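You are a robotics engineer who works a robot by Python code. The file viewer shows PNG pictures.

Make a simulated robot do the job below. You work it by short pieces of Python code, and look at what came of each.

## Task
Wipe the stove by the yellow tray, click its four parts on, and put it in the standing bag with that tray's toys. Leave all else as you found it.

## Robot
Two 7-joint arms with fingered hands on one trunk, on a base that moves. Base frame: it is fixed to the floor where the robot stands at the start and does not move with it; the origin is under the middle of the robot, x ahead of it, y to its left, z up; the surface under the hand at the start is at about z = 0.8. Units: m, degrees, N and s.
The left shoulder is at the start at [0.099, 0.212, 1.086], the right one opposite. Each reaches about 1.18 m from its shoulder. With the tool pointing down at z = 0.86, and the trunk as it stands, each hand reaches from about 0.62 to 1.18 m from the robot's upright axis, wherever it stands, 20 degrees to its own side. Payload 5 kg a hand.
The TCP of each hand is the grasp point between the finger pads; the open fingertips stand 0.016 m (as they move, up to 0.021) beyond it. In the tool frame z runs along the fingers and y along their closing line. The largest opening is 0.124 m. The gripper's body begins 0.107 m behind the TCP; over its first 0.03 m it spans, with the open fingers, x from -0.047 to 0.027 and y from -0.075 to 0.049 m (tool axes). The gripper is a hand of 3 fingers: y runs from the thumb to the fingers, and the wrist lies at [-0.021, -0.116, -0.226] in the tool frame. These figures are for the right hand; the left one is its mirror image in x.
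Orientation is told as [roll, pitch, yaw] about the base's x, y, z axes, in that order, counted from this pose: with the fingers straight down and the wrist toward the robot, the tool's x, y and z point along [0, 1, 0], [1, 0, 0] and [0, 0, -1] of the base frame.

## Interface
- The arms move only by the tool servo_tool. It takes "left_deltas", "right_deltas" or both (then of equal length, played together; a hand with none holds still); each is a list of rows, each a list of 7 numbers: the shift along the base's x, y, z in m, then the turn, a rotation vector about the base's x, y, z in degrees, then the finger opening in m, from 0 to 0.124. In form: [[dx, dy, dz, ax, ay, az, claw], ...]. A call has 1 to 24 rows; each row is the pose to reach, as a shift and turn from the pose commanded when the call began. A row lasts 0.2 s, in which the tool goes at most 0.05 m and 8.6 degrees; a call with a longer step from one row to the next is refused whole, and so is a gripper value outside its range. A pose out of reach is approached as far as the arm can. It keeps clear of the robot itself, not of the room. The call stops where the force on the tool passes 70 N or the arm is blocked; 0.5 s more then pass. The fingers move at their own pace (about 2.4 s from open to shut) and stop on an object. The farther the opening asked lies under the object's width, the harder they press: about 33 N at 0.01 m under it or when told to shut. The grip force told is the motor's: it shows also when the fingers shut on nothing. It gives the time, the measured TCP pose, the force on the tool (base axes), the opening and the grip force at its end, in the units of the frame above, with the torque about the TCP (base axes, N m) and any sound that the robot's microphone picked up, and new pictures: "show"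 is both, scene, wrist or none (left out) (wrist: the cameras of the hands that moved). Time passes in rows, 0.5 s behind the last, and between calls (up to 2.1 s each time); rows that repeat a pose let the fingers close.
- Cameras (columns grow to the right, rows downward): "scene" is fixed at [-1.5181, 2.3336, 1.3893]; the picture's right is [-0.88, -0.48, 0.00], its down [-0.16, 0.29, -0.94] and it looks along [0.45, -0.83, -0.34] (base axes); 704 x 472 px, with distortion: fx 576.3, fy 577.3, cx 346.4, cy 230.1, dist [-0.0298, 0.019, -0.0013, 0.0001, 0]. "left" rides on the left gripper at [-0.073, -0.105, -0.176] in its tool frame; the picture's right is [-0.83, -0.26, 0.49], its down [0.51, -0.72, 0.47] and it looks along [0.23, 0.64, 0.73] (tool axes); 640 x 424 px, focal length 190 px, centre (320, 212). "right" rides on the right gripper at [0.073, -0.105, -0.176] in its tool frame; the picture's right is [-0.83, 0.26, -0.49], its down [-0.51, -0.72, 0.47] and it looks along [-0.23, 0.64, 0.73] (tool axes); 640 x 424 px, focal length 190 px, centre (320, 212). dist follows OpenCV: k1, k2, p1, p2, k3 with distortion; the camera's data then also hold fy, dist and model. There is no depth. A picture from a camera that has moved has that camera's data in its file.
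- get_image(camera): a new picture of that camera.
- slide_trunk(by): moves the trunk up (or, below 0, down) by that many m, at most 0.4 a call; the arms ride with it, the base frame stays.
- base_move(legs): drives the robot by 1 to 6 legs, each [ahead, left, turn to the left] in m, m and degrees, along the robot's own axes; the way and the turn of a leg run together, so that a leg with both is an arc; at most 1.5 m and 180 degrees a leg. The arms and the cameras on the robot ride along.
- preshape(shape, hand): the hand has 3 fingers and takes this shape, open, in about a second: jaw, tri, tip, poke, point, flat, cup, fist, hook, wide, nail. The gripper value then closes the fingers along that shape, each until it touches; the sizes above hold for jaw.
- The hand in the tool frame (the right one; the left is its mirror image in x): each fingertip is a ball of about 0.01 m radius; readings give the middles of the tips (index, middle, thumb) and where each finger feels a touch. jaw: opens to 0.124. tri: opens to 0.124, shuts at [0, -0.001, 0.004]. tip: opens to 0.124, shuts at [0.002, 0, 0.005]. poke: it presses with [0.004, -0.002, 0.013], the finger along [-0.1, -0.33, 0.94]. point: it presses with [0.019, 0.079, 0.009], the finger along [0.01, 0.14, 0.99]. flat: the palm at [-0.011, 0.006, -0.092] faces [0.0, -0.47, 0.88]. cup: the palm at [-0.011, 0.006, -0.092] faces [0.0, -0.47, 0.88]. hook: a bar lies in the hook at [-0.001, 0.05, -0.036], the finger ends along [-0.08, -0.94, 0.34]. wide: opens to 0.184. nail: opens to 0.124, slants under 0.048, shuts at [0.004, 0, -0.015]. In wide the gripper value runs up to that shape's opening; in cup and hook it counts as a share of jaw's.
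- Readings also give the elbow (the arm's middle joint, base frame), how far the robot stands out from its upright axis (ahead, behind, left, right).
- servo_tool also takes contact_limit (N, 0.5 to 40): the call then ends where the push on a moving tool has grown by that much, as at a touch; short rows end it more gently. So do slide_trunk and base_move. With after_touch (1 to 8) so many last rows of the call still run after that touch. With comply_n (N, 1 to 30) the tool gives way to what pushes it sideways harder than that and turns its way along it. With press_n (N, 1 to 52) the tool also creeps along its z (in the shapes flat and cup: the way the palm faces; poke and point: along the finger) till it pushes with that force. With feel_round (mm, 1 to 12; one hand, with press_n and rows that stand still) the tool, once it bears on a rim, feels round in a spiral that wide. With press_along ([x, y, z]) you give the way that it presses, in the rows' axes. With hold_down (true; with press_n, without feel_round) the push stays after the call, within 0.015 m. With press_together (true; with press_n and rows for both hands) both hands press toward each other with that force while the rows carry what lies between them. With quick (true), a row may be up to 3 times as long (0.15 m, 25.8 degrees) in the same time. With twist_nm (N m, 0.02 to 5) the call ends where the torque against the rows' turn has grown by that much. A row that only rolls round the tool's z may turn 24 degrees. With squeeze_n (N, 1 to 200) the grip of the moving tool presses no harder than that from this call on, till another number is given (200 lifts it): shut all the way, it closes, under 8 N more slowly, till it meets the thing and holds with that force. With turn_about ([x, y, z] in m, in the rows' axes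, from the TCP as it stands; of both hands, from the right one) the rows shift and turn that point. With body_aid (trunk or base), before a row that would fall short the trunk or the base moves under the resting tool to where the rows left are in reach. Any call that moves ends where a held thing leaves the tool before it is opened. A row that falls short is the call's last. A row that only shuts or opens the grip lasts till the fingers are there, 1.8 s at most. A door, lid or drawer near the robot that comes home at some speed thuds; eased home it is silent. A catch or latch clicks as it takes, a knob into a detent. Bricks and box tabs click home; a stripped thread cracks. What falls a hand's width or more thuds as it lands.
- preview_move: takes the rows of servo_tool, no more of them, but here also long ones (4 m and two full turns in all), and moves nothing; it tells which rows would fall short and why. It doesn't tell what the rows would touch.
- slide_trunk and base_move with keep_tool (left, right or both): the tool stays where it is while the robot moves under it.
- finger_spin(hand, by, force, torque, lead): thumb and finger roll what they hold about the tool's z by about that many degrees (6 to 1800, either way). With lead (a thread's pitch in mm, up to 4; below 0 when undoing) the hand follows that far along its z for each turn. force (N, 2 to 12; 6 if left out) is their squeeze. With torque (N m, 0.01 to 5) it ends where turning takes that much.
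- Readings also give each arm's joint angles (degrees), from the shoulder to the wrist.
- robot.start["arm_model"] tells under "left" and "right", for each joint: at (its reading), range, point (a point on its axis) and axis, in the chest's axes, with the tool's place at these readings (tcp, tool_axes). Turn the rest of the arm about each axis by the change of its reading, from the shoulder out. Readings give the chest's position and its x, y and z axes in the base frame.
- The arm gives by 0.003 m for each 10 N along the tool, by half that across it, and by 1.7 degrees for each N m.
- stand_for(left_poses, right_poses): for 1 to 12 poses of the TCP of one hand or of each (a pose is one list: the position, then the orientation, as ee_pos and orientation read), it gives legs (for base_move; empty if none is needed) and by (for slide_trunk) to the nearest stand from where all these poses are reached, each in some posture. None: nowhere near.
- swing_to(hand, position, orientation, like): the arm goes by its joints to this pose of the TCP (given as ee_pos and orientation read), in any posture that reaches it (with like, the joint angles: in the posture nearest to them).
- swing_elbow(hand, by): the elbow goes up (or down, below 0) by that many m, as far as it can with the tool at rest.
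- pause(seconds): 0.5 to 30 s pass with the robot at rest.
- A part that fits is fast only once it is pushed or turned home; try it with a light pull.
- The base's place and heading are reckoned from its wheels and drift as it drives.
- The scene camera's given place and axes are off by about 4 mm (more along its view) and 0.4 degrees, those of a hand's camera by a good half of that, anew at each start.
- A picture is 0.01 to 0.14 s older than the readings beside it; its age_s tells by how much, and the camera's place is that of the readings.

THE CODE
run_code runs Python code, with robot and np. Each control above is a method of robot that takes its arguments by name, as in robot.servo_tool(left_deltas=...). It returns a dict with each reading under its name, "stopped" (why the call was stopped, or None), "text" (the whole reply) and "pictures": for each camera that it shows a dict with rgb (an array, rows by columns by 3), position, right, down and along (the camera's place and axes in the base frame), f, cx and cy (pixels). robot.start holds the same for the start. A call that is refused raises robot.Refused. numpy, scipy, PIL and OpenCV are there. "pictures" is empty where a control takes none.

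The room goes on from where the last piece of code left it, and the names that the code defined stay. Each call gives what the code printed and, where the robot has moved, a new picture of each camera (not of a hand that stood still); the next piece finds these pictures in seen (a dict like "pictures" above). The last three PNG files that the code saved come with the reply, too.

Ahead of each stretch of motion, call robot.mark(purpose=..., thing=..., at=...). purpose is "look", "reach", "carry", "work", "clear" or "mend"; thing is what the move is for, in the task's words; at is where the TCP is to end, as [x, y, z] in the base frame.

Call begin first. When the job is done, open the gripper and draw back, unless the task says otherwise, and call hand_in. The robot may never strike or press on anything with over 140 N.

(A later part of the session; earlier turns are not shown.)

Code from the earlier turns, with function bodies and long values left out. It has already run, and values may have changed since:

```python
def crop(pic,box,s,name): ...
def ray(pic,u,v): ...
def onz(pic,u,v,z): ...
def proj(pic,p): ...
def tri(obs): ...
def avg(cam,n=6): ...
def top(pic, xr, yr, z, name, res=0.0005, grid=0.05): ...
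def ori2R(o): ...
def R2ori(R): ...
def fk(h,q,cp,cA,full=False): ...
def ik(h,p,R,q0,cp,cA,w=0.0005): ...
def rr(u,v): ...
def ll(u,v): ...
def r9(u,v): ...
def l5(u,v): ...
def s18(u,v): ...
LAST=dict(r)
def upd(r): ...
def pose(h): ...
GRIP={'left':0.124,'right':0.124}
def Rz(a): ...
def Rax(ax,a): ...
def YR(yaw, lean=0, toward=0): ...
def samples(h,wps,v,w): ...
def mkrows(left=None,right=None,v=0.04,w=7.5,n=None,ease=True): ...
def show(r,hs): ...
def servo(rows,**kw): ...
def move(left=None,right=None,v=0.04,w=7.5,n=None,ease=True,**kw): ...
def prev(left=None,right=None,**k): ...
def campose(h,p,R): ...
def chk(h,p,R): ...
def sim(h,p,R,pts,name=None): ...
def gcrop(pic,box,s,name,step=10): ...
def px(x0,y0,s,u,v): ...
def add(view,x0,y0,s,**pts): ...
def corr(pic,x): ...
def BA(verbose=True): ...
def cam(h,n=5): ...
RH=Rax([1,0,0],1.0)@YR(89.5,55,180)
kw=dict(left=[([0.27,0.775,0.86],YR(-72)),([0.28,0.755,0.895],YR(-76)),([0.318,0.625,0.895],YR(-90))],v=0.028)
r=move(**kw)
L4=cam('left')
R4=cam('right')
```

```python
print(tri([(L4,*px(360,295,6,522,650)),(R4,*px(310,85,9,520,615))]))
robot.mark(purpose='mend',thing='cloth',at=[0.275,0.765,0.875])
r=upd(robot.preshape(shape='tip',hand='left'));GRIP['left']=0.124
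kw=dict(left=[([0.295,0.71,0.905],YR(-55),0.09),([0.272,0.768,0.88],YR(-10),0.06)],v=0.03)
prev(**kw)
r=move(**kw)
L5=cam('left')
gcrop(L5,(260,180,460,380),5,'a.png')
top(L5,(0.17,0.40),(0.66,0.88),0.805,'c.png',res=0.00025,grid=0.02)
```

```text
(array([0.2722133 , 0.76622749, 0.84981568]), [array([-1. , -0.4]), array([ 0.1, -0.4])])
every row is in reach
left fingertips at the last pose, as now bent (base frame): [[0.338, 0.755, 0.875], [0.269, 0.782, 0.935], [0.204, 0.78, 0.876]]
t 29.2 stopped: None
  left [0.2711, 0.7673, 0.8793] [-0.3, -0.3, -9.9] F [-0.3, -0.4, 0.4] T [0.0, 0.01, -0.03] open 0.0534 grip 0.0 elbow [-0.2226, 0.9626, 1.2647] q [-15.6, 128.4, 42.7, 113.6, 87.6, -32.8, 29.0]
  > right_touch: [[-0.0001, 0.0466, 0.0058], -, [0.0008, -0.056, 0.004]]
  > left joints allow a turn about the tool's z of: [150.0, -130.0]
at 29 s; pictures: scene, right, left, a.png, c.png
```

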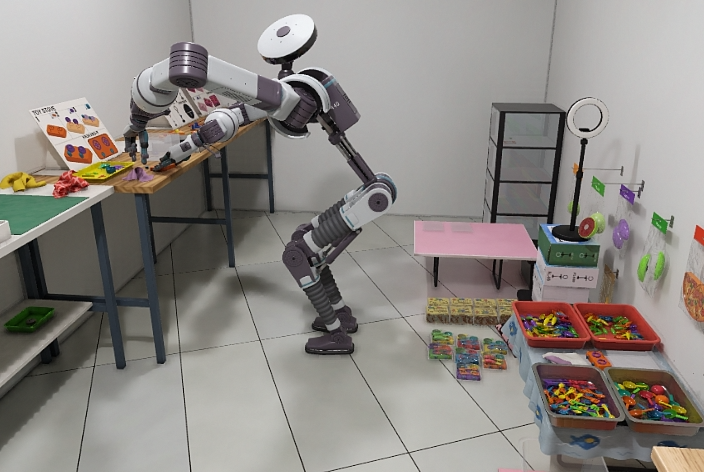

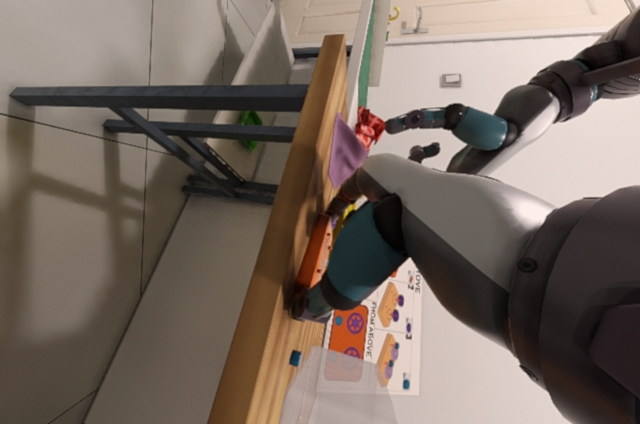

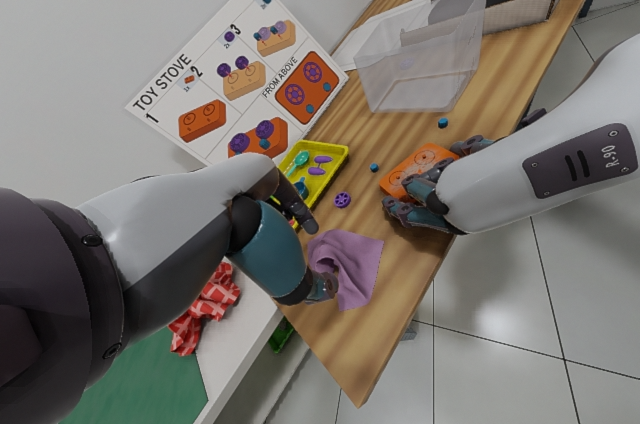

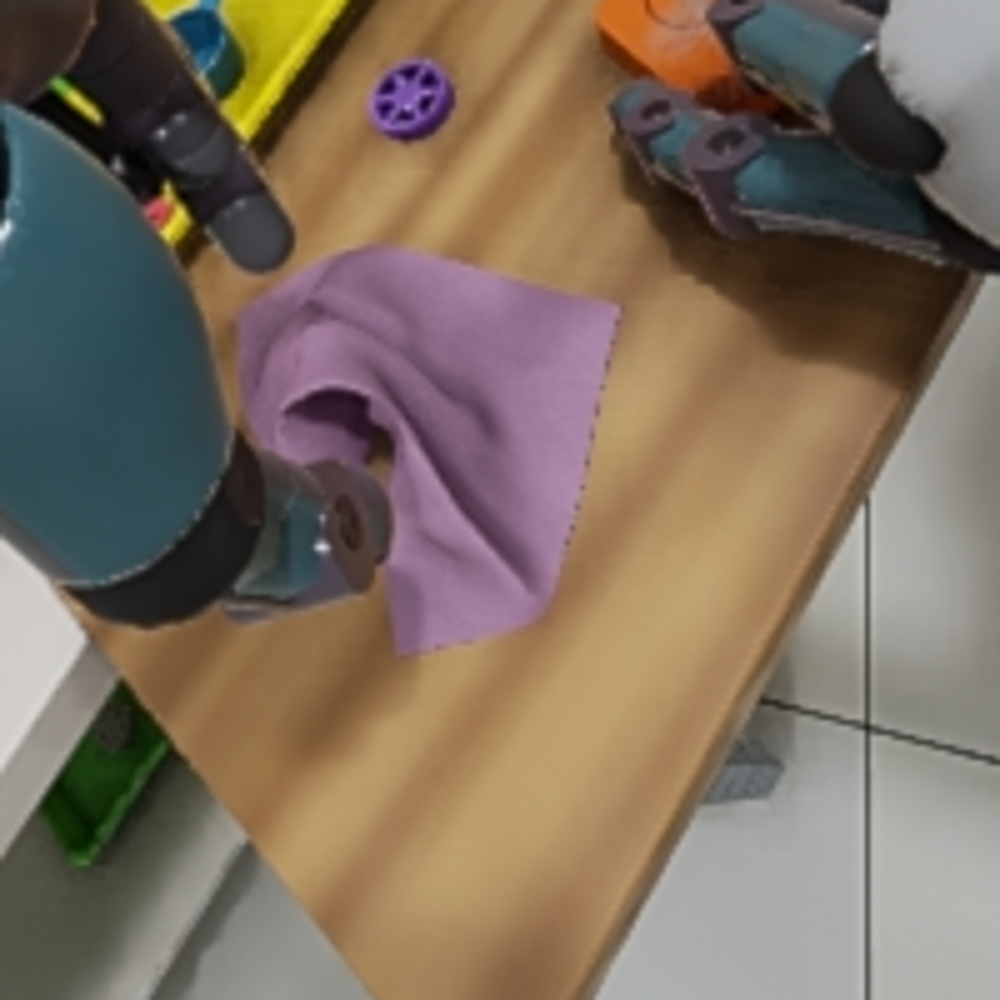

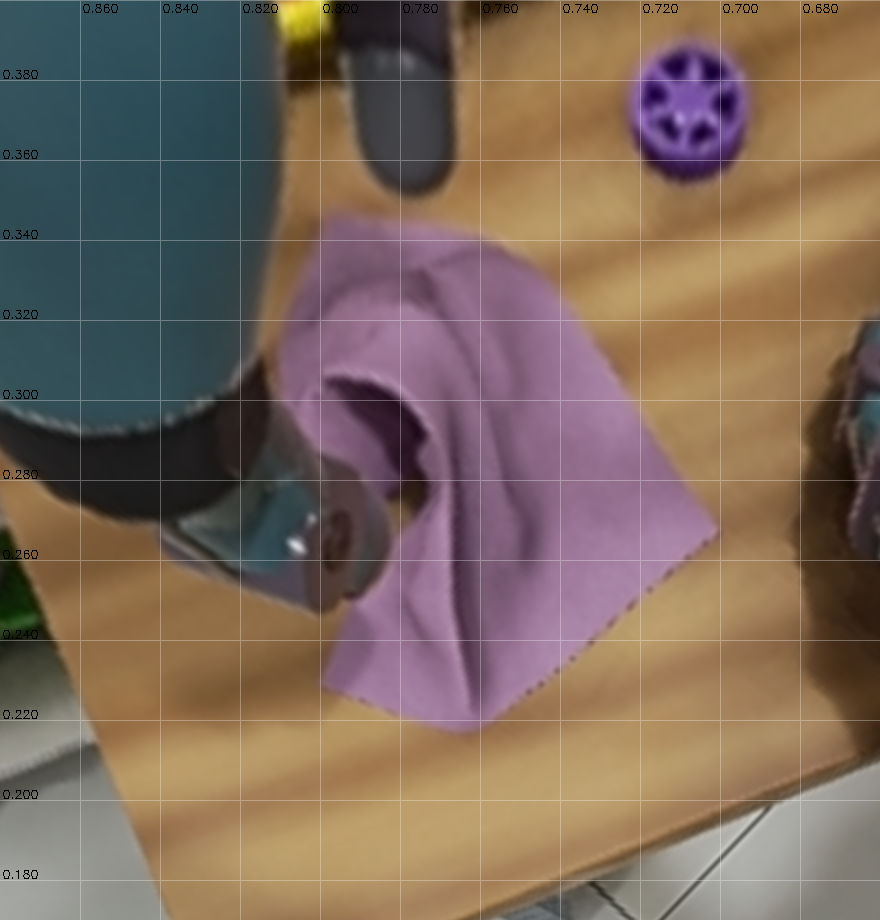

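```python
robot.mark(purpose='reach',thing='cloth',at=[0.283,0.764,0.817])
r=move(left=[([0.282,0.764,0.85],YR(-10),0.054),([0.283,0.763,0.819],YR(-10),0.054)],v=0.018)
r=servo({'left_deltas':[[0,0,0,0,0,0,0.054]]*2+[[0,0,0,0,0,0,0.0]]*9},press_n=2,squeeze_n=9)
print(r['left_fingertips'])
gcrop(cam('left'),(260,180,420,340),6,'a.png')
```

```text
t 30.9 stopped: None
  left [0.2828, 0.764, 0.8194] [0.4, 0.3, -10.0] F [0.2, -0.5, -0.3] T [-0.01, -0.02, 0.03] open 0.0547 grip 0.0 elbow [-0.187, 0.96, 1.2473] q [-21.2, 131.4, 41.2, 112.0, 79.1, -28.5, 35.7]
  > right_touch: [[0.0011, 0.0469, 0.0052], -, [0.001, -0.056, 0.0044]]
  > left joints allow a turn about the tool's z of: [0.0, -130.0]
t 34.0 stopped: None
  left [0.2835, 0.7632, 0.8165] [0.4, 0.2, -10.0] F [0.2, 0.1, 2.0] T [-0.02, -0.03, 0.0] open 0.0002 grip 6.0 elbow [-0.187, 0.96, 1.2473] q [-21.3, 131.4, 41.2, 112.1, 78.6, -28.4, 36.2]
  > left_mean force: [0.66, -0.09, 2.02]
  > left_touch: [[-0.0069, 0.0162, 0.017], -, [-0.0044, -0.0159, 0.0167]]
  > right_mean force: [0.47, 0.27, 3.4]
  > right_touch: [[0.0, 0.0473, 0.0049], -, [0.0007, -0.0548, 0.0045]]
  > left joints allow a turn about the tool's z of: [0.0, -130.0]
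[[-0.0035, 0.0092, 0.0067], [0.0127, -0.004, -0.057], [-0.0001, -0.0101, 0.0048]]
at 34 s; pictures: scene, left, a.png
```

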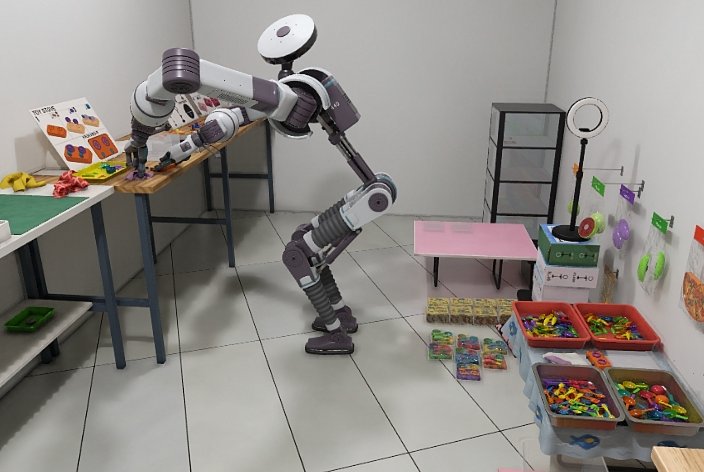

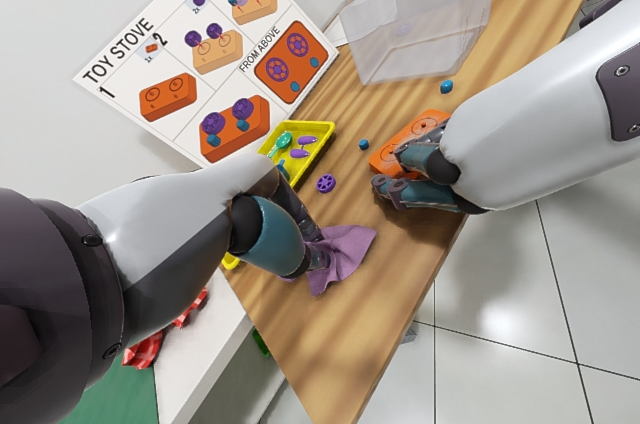

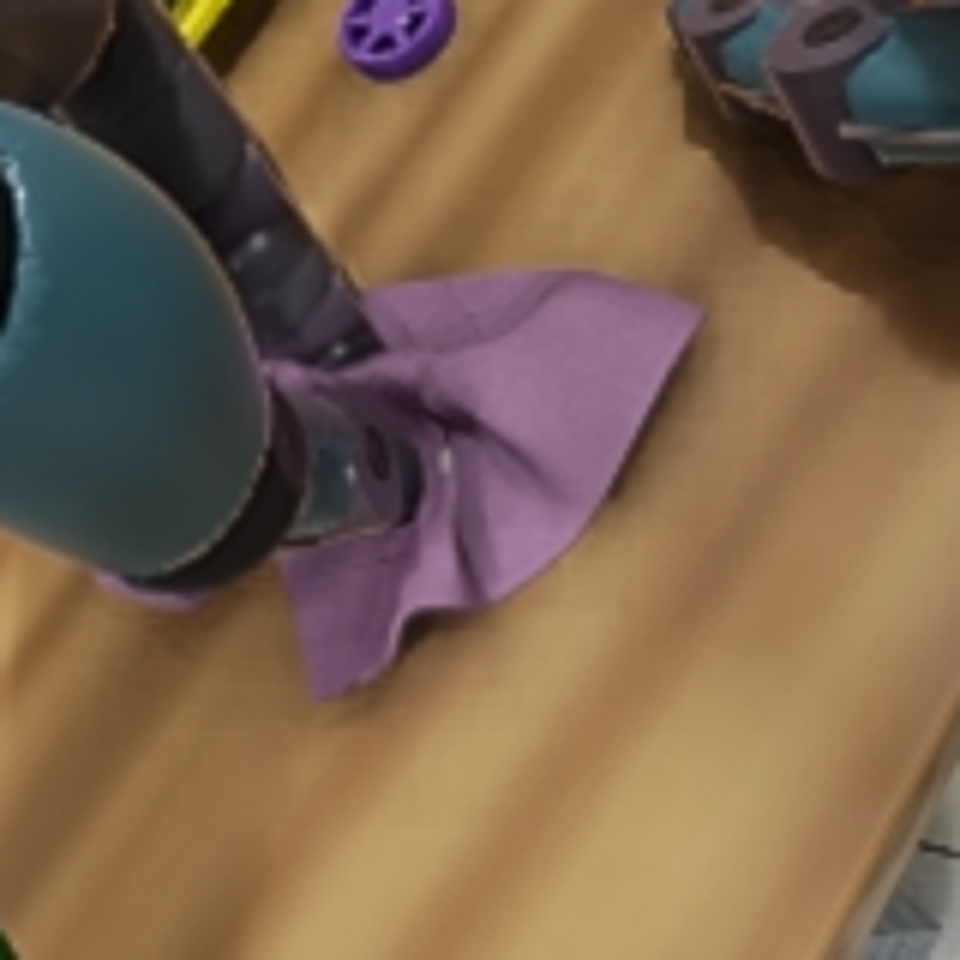

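```python
robot.mark(purpose='carry',thing='cloth',at=[0.285,0.755,0.875])
r=move(left=[([0.2835,0.763,0.85],YR(-14)),([0.287,0.755,0.88],YR(-28))],v=0.015,w=5)
print(r['left_fingertips'])
gcrop(cam('left'),(260,180,420,340),6,'a.png')
gcrop(avg('scene'),(110,110,210,200),10,'b.png')
```

```text
t 36.1 stopped: None
  left [0.2877, 0.7534, 0.8816] [0.1, 0.0, -28.0] F [-0.7, 0.9, 0.8] T [-0.02, 0.02, -0.01] open 0.0002 grip 9.1 elbow [-0.2064, 0.9663, 1.2329] q [-22.4, 128.5, 50.5, 107.3, 108.9, -35.0, -6.5]
  > right_touch: [[0.0004, 0.0468, 0.0049], -, [0.0015, -0.0567, 0.0035]]
  > left joints allow a turn about the tool's z of: [120.0, -140.0]
[[-0.0035, 0.0093, 0.0059], [0.0138, -0.0024, -0.0712], [-0.0001, -0.0101, 0.0048]]
at 36 s; pictures: scene, left, a.png, b.png
```

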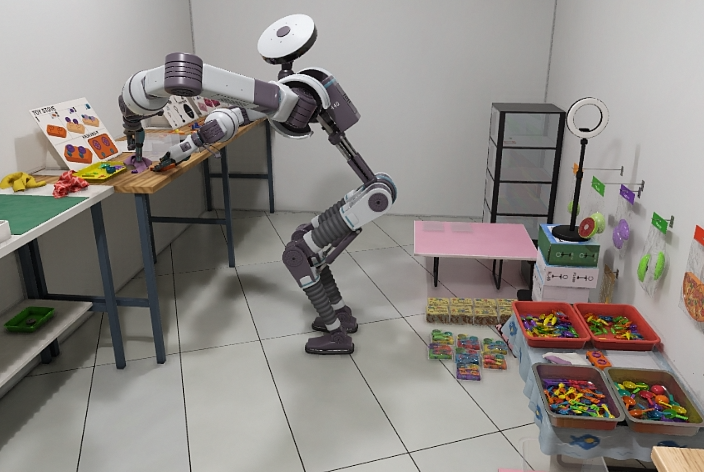

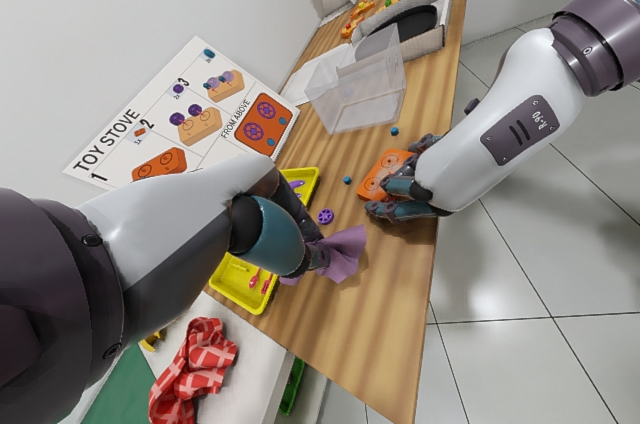

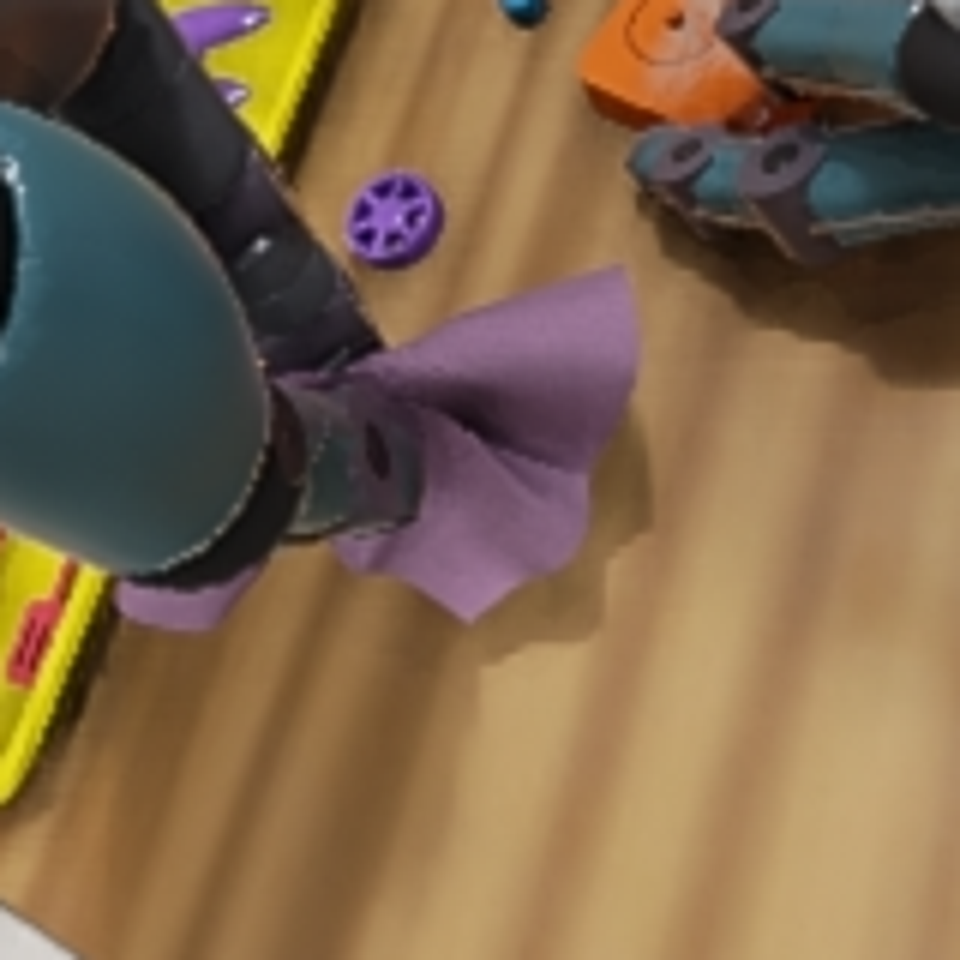

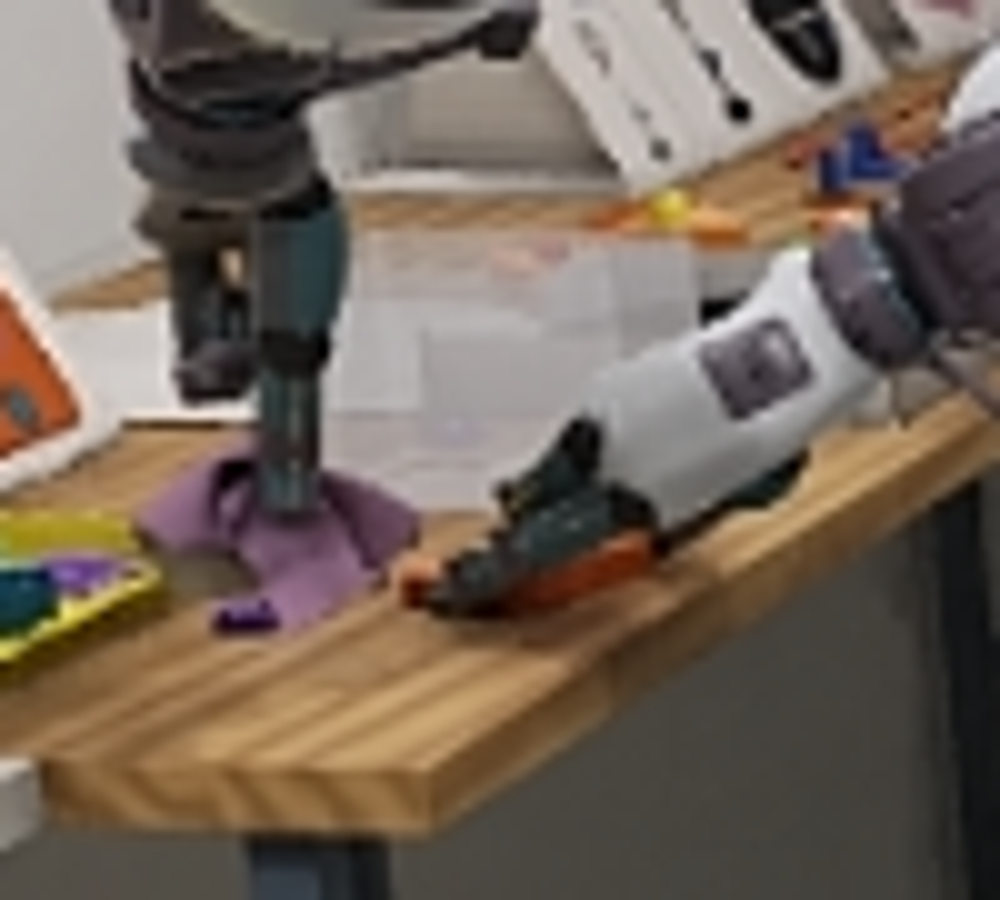

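```python
L6=cam('left')
print('PIP',tri([(L4,*px(240,130,5,590,625)),(L5,*px(260,180,5,733,8)),(L6,*px(260,180,6,748,10))]))
print('idxDIP',tri([(L4,*px(240,130,5,648,770)),(L5,*px(260,180,5,655,110)),(L6,*px(260,180,6,686,152))]))
print('ringL',tri([(L4,*px(240,130,5,502,712)),(L6,*px(260,180,6,672,25))]))
top(L4,(0.26,0.40),(0.50,0.70),0.815,'a.png',res=0.0002,grid=0.01)
for yaw,lean in ((-45,12),(-60,12),(-75,12)):
    R=YR(yaw,lean,0)
    prev(left=[([0.31,0.68,0.89],YR((yaw-28)/2,lean/2,0)),([0.32,0.635,0.88],R),([0.312,0.635,0.832],R),([0.312,0.572,0.832],R),([0.303,0.59,0.832],R),([0.303,0.63,0.832],R)],v=0.035)
```

```text
PIP (array([0.28290259, 0.63808909, 0.86175178]), [array([0.8, 1. ]), array([ 0.8, -1.4]), array([-0.1,  0.3])])
idxDIP (array([0.29003978, 0.66260482, 0.83587909]), [array([-0.1, -0.4]), array([-0.1, -0.2]), array([-0. ,  0.4])])
ringL (array([0.32248038, 0.62922171, 0.8239824 ]), [array([-0.1, -0.3]), array([-0.2,  0.2])])
every row is in reach
left fingertips at the last pose, as now bent (base frame): [[0.305, 0.623, 0.824], [0.324, 0.643, 0.898], [0.294, 0.639, 0.827]]
every row is in reach
left fingertips at the last pose, as now bent (base frame): [[0.303, 0.622, 0.824], [0.327, 0.64, 0.898], [0.296, 0.641, 0.827]]
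every row is in reach
left fingertips at the last pose, as now bent (base frame): [[0.3, 0.622, 0.825], [0.329, 0.637, 0.897], [0.298, 0.642, 0.826]]
at 36 s; pictures: scene, a.png
```

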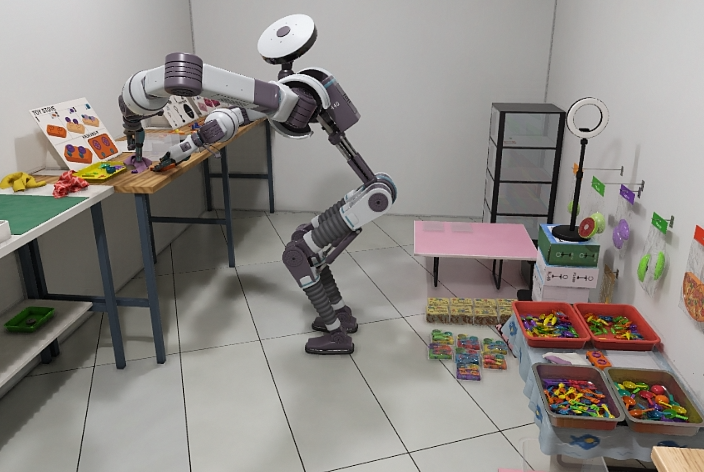

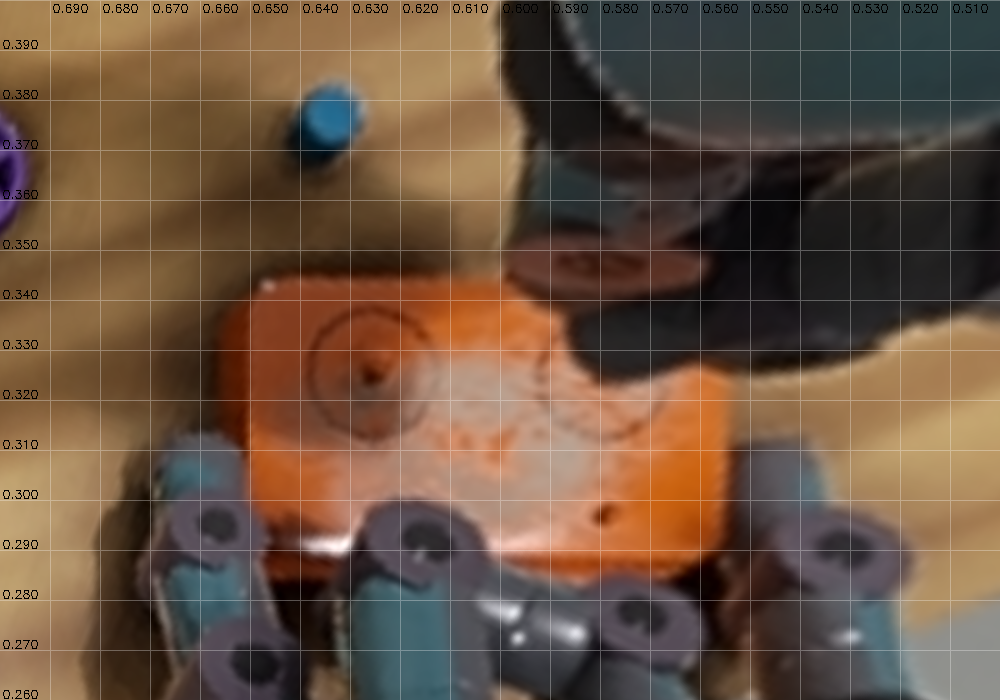

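```python
RW=YR(-75,12,0)
robot.mark(purpose='carry',thing='cloth',at=[0.310,0.632,0.835])
r=move(left=[([0.305,0.715,0.905],YR(-48,5,0)),([0.32,0.645,0.90],YR(-72,11,0)),([0.317,0.630,0.875],RW),([0.312,0.630,0.852],RW)],v=0.025,w=6)
r=move(left=[([0.310,0.630,0.828],RW)],v=0.006,contact_limit=2.5)
print(r['right_contact_force'])
gcrop(cam('left'),(260,180,420,340),6,'a.png')
gcrop(avg('scene'),(110,110,210,200),10,'b.png')
```

```text
t 38.8 stopped: None
  left [0.309, 0.6312, 0.8515] [-12.1, 3.2, -75.3] F [0.4, -0.4, 0.0] T [0.0, 0.04, 0.01] open 0.0002 grip 9.1 elbow [-0.0522, 0.919, 1.1491] q [-42.4, 144.4, 71.8, 87.9, 134.8, -66.5, -54.6]
  > right_touch: [[-0.0003, 0.0466, 0.0054], -, [0.0005, -0.0528, 0.0027]]
  > left joints allow a turn about the tool's z of: [10.0, -110.0]
t 40.5 stopped: stopped in row 5 (left hand): the force on the tool changed by as much as was asked; the commanded pose now lies on the row's line, as far along as the tool got
  left [0.3109, 0.6304, 0.8336] [-11.6, 3.3, -75.2] F [-0.2, -0.6, 1.9] T [-0.01, 0.01, -0.05] open 0.0002 grip 8.7 elbow [-0.0502, 0.9156, 1.1447] q [-43.5, 144.6, 71.3, 88.0, 133.9, -64.9, -55.2]
  > right_touch: [[-0.0005, 0.0464, 0.0044], -, [0.0001, -0.0531, 0.0026]]
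  > left joints allow a turn about the tool's z of: [10.0, -110.0]
  > stopped in row 5 (left hand): the force on the tool changed by as much as was asked; the commanded pose now lies on the row's line, as far along as the tool got
[0.8, -0.2, 1.6]
at 42 s; pictures: scene, left, a.png, b.png
```

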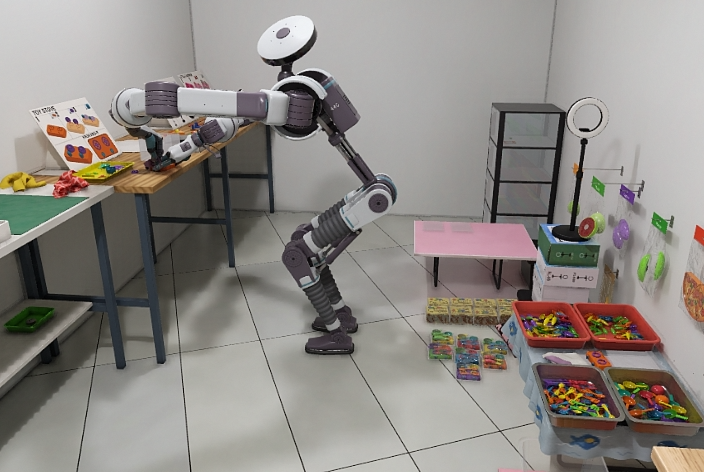

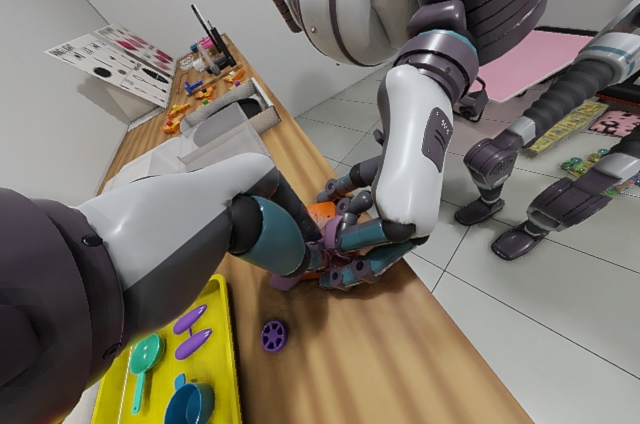

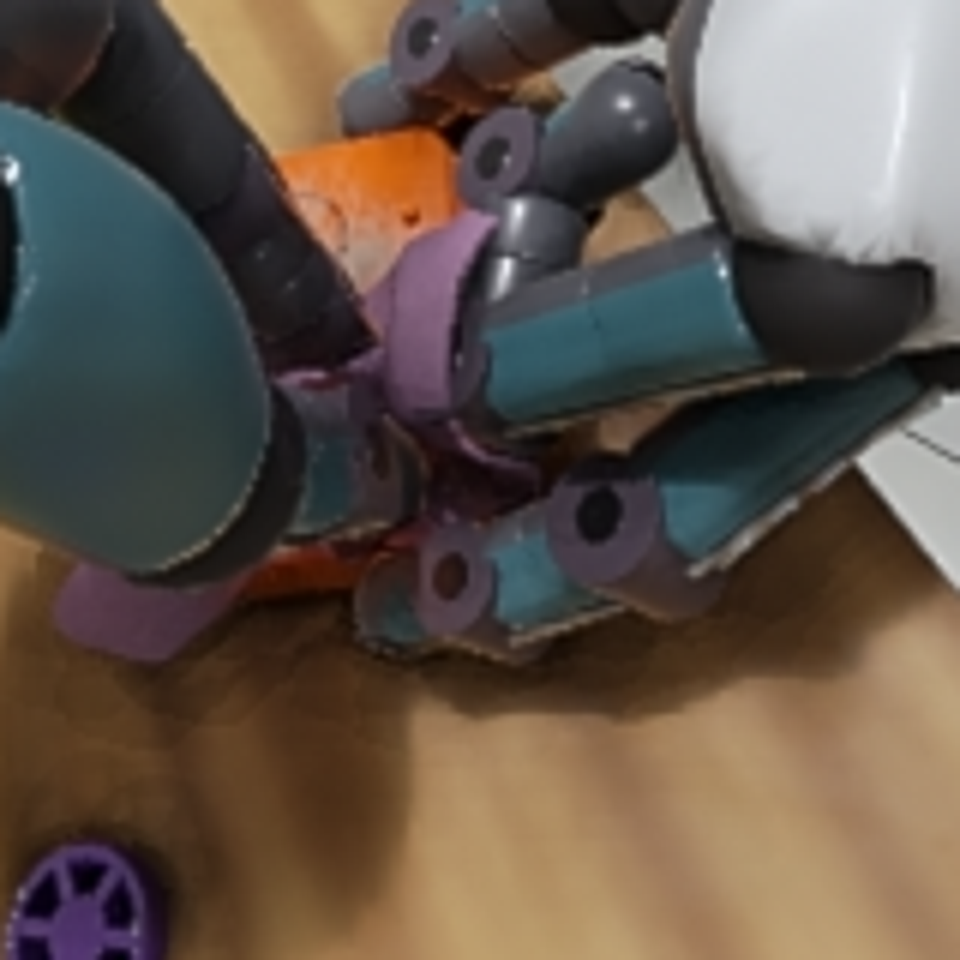

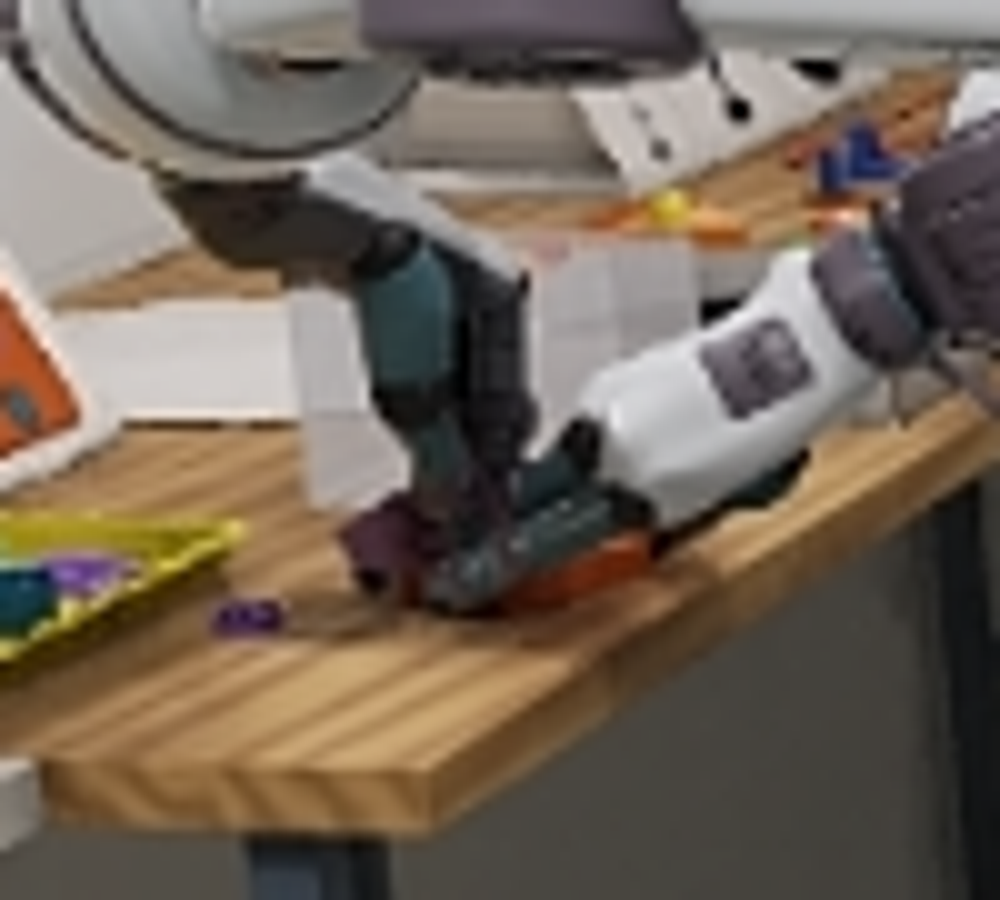

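```python
def wipe(pts,f=4,v=0.009):
    p,R=pose('left')
    rows=mkrows(left=[([x,y,p[2]],R) for x,y in pts],v=v,ease=False)
    print(len(rows['left_deltas']),'rows')
    r=servo(rows,press_n=f,press_along=[0,0,-1]);print('right F',r['right_contact_force'],r['right_opening'],r['right_ee_pos'],r['left_fingertips']);return r
robot.mark(purpose='work',thing='wipe the stove',at=[0.310,0.572,0.832])
r=wipe([(0.310,0.636),(0.309,0.60),(0.310,0.572)])
L7=cam('left')
gcrop(L7,(260,180,420,340),6,'a.png')
top(L7,(0.26,0.40),(0.50,0.70),0.815,'b.png',res=0.0002,grid=0.01)
```

```text
8 rows
t 43.8 stopped: None
  left [0.3111, 0.5724, 0.8327] [-11.2, 2.8, -75.2] F [-0.2, 0.8, 3.9] T [-0.03, -0.01, 0.01] open 0.0002 grip 9.1 elbow [-0.0315, 0.9023, 1.1495] q [-43.0, 147.7, 71.1, 91.2, 133.2, -60.5, -50.6]
  > right_touch: [[0.0002, 0.0464, 0.0052], -, [-0.0007, -0.0557, 0.0041]]
  > left joints allow a turn about the tool's z of: [0.0, -90.0]
right F [-1.2, -0.6, 0.7] 0.0959 [0.3005, 0.6042, 0.8133] [[-0.0027, 0.009, 0.0051], [0.0138, -0.0024, -0.0712], [-0.0001, -0.0101, 0.0048]]
at 44 s; pictures: scene, left, a.png, b.png
```

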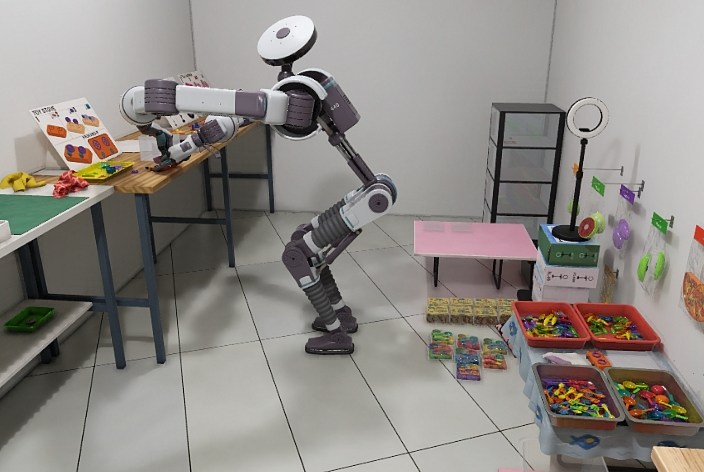

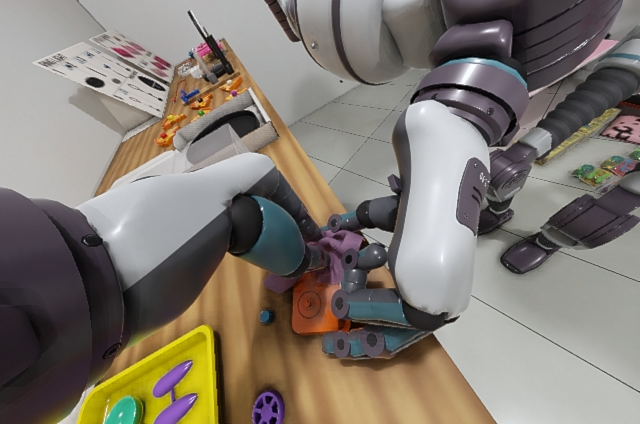

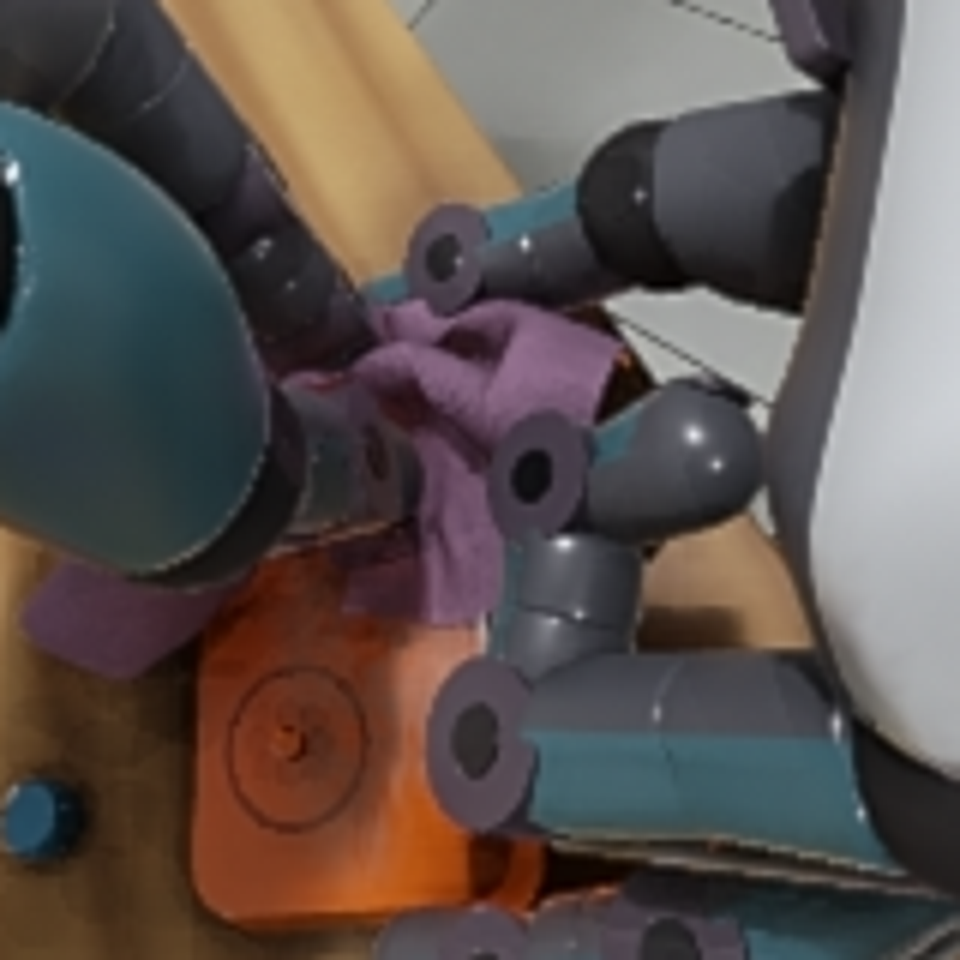

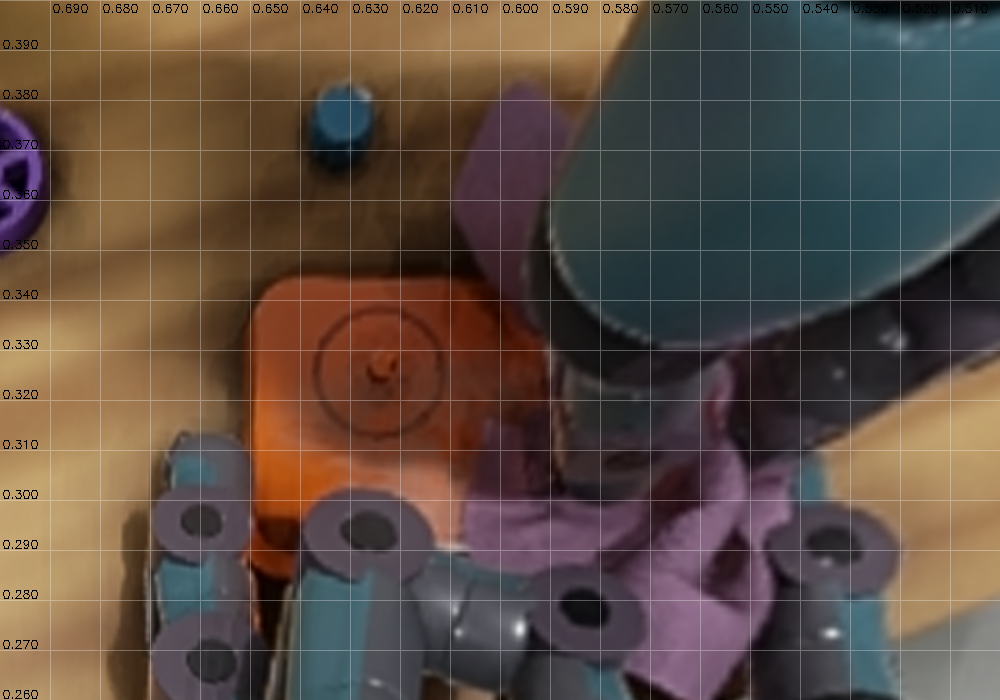

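```python
robot.mark(purpose='work',thing='wipe the stove',at=[0.310,0.572,0.832])
r=wipe([(0.306,0.585),(0.306,0.634),(0.313,0.637),(0.313,0.606),(0.331,0.604),(0.302,0.603),(0.312,0.598),(0.313,0.572)],f=6,v=0.0095)
L7=cam('left')
gcrop(L7,(260,220,400,350),7,'a.png')
```

```text
20 rows
t 48.3 stopped: None
  left [0.3126, 0.573, 0.8325] [-11.3, 2.9, -75.3] F [0.3, 2.8, 5.1] T [-0.05, -0.06, 0.02] open 0.0002 grip 8.8 elbow [-0.0333, 0.9067, 1.1232] q [-46.8, 146.9, 76.6, 90.9, 128.9, -63.2, -48.1]
  > right_touch: [[0.0, 0.0489, 0.0044], -, [-0.0013, -0.0521, 0.0025]]
  > left joints allow a turn about the tool's z of: [0.0, -90.0]
right F [0.3, -1.4, 0.7] 0.0972 [0.3009, 0.6049, 0.8126] [[-0.0033, 0.0119, 0.0071], [0.0138, -0.0024, -0.0712], [-0.0012, -0.0075, 0.0044]]
at 48 s; pictures: scene, a.png
```

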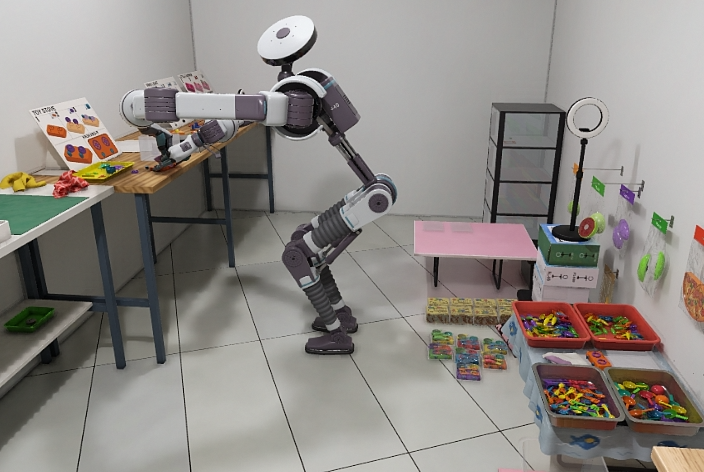

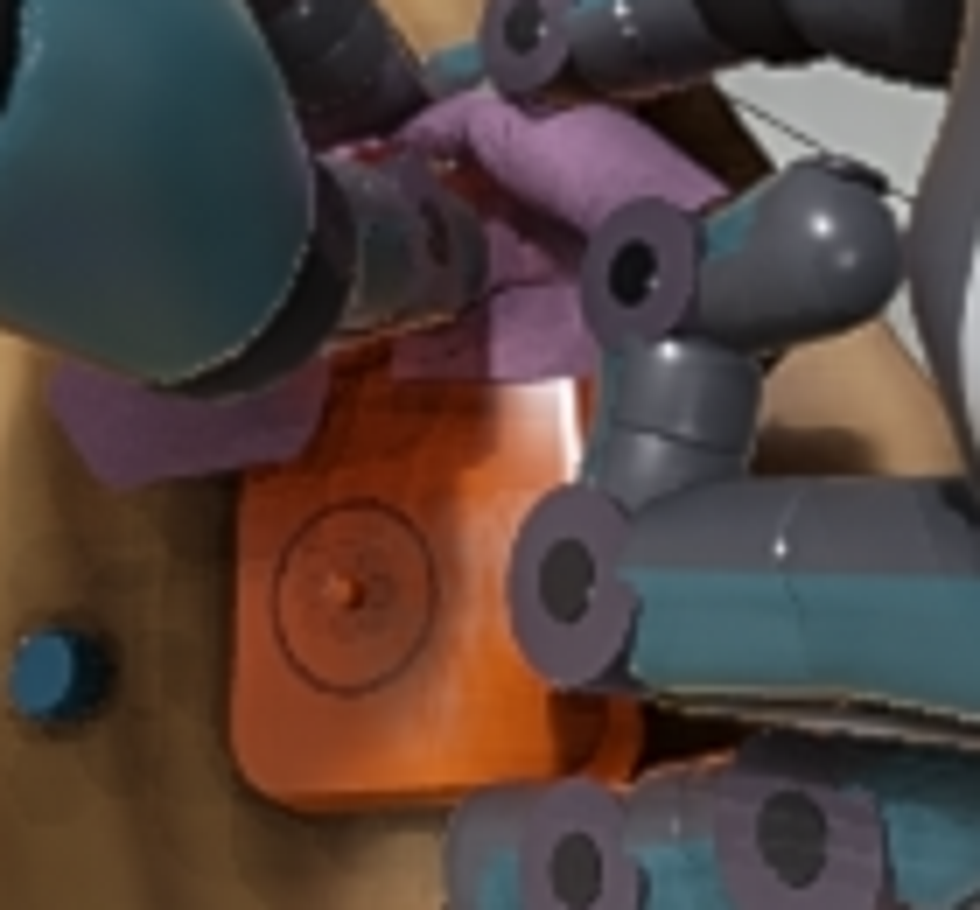

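```python
RW2=Rax([1,0,0],-7)@YR(-78,12,0)
def wipeR(pts,R,f=6,v=0.008):
    p,_=pose('left')
    rows=mkrows(left=[([x,y,p[2]],R) for x,y in pts],v=v,w=5,ease=False)
    print(len(rows['left_deltas']),'rows')
    r=servo(rows,press_n=f,press_along=[0,0,-1]);print('right F',r['right_contact_force'],r['right_opening'],r['right_ee_pos'],r['left_fingertips']);return r
robot.mark(purpose='work',thing='wipe the stove',at=[0.313,0.636,0.832])
r=wipeR([(0.313,0.578),(0.337,0.578),(0.337,0.6243),(0.305,0.6243),(0.314,0.637)],RW2,v=0.007)
L7=cam('left')
gcrop(L7,(260,180,400,310),7,'a.png')
```

```text
19 rows
t 49.6 stopped: None
  left [0.3254, 0.5783, 0.833] [-13.2, -4.2, -78.2] F [-3.9, -0.6, 9.2] T [0.09, 0.09, 0.02] open 0.0002 grip 9.1 elbow [-0.0283, 0.9056, 1.0854] q [-52.6, 146.8, 83.0, 85.4, 133.0, -68.1, -55.5]
  > left hand out of reach, approached as far as the arm can: row 4 (row 4: joint 2 at its end (1 is at the shoulder); short by 0.002 m and 0.0 degrees)
  > right_touch: [[-0.0004, 0.0488, 0.0052], -, [-0.001, -0.0514, 0.0018]]
  > left joints allow a turn about the tool's z of: [0.0, -100.0]
right F [3.7, -1.1, -0.1] 0.0973 [0.3032, 0.6046, 0.8118] [[-0.0033, 0.0119, 0.0071], [0.0138, -0.0024, -0.0712], [-0.002, -0.0073, 0.0041]]
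at 50 s; pictures: scene, left, a.png
```

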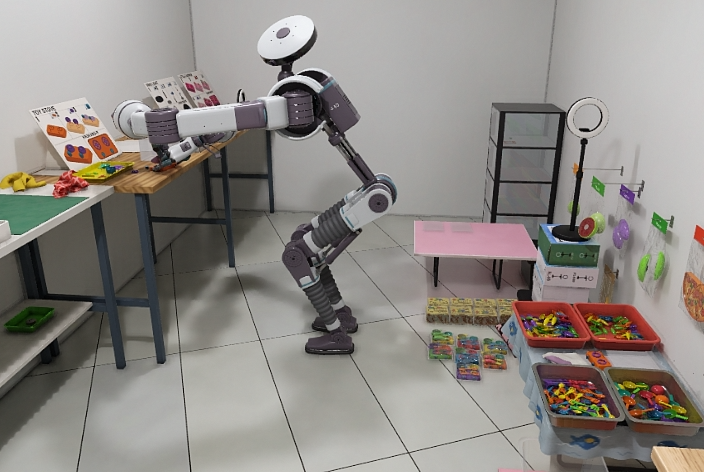

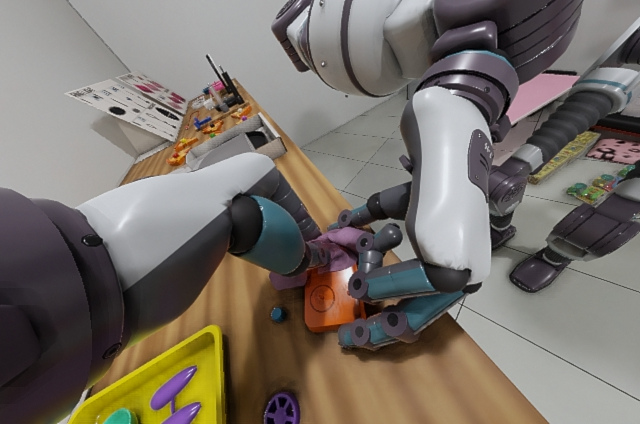

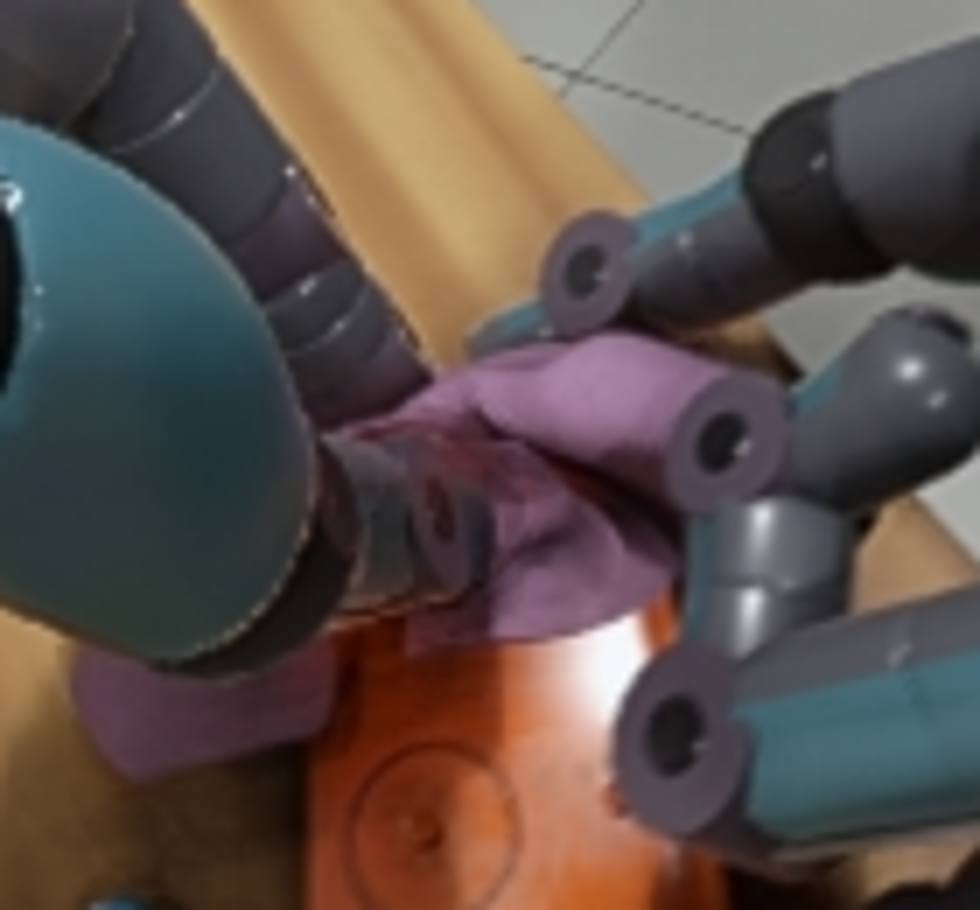

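```python
RA=Rax([1,0,0],-6)@YR(-80,3,0);RB=Rax([1,0,0],-7)@YR(-80,11,0)
z=pose('left')[0][2]
wp=[([0.337,0.580,z],RA),([0.337,0.6243,z],RA),([0.322,0.6243,z],RA),([0.306,0.623,z],RB),([0.314,0.637,z],RB)]
rows=mkrows(left=wp,v=0.007,w=4,ease=False);print(len(rows['left_deltas']))
t=robot.preview_move(**rows)['text'];print(t)
if t.startswith('every'):
    r=servo(rows,press_n=6,press_along=[0,0,-1]);print('right F',r['right_contact_force'],r['right_opening'],r['right_ee_pos'],r['left_fingertips'])
    L7=cam('left')
    gcrop(L7,(260,180,400,310),7,'a.png')
```

```text
16
every row is in reach
left fingertips at the last pose, as now bent (base frame): [[0.313, 0.622, 0.824], [0.341, 0.648, 0.896], [0.312, 0.643, 0.825]]
t 53.8 stopped: None
  left [0.3164, 0.6356, 0.833] [-11.8, -5.1, -80.1] F [-0.6, -0.7, 6.1] T [0.03, 0.05, 0.0] open 0.0002 grip 9.5 elbow [-0.0591, 0.9235, 1.0573] q [-57.8, 142.7, 90.7, 83.7, 129.2, -75.0, -59.6]
  > right_touch: [[0.0, 0.0482, 0.005], -, [0.0007, -0.0525, 0.0021]]
  > left joints allow a turn about the tool's z of: [10.0, -130.0]
right F [-1.4, -0.5, 1.3] 0.0973 [0.3008, 0.6049, 0.8128] [[-0.0033, 0.0119, 0.0071], [0.0138, -0.0024, -0.0712], [0.0001, -0.0074, 0.0039]]
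at 54 s; pictures: scene, left, a.png
```

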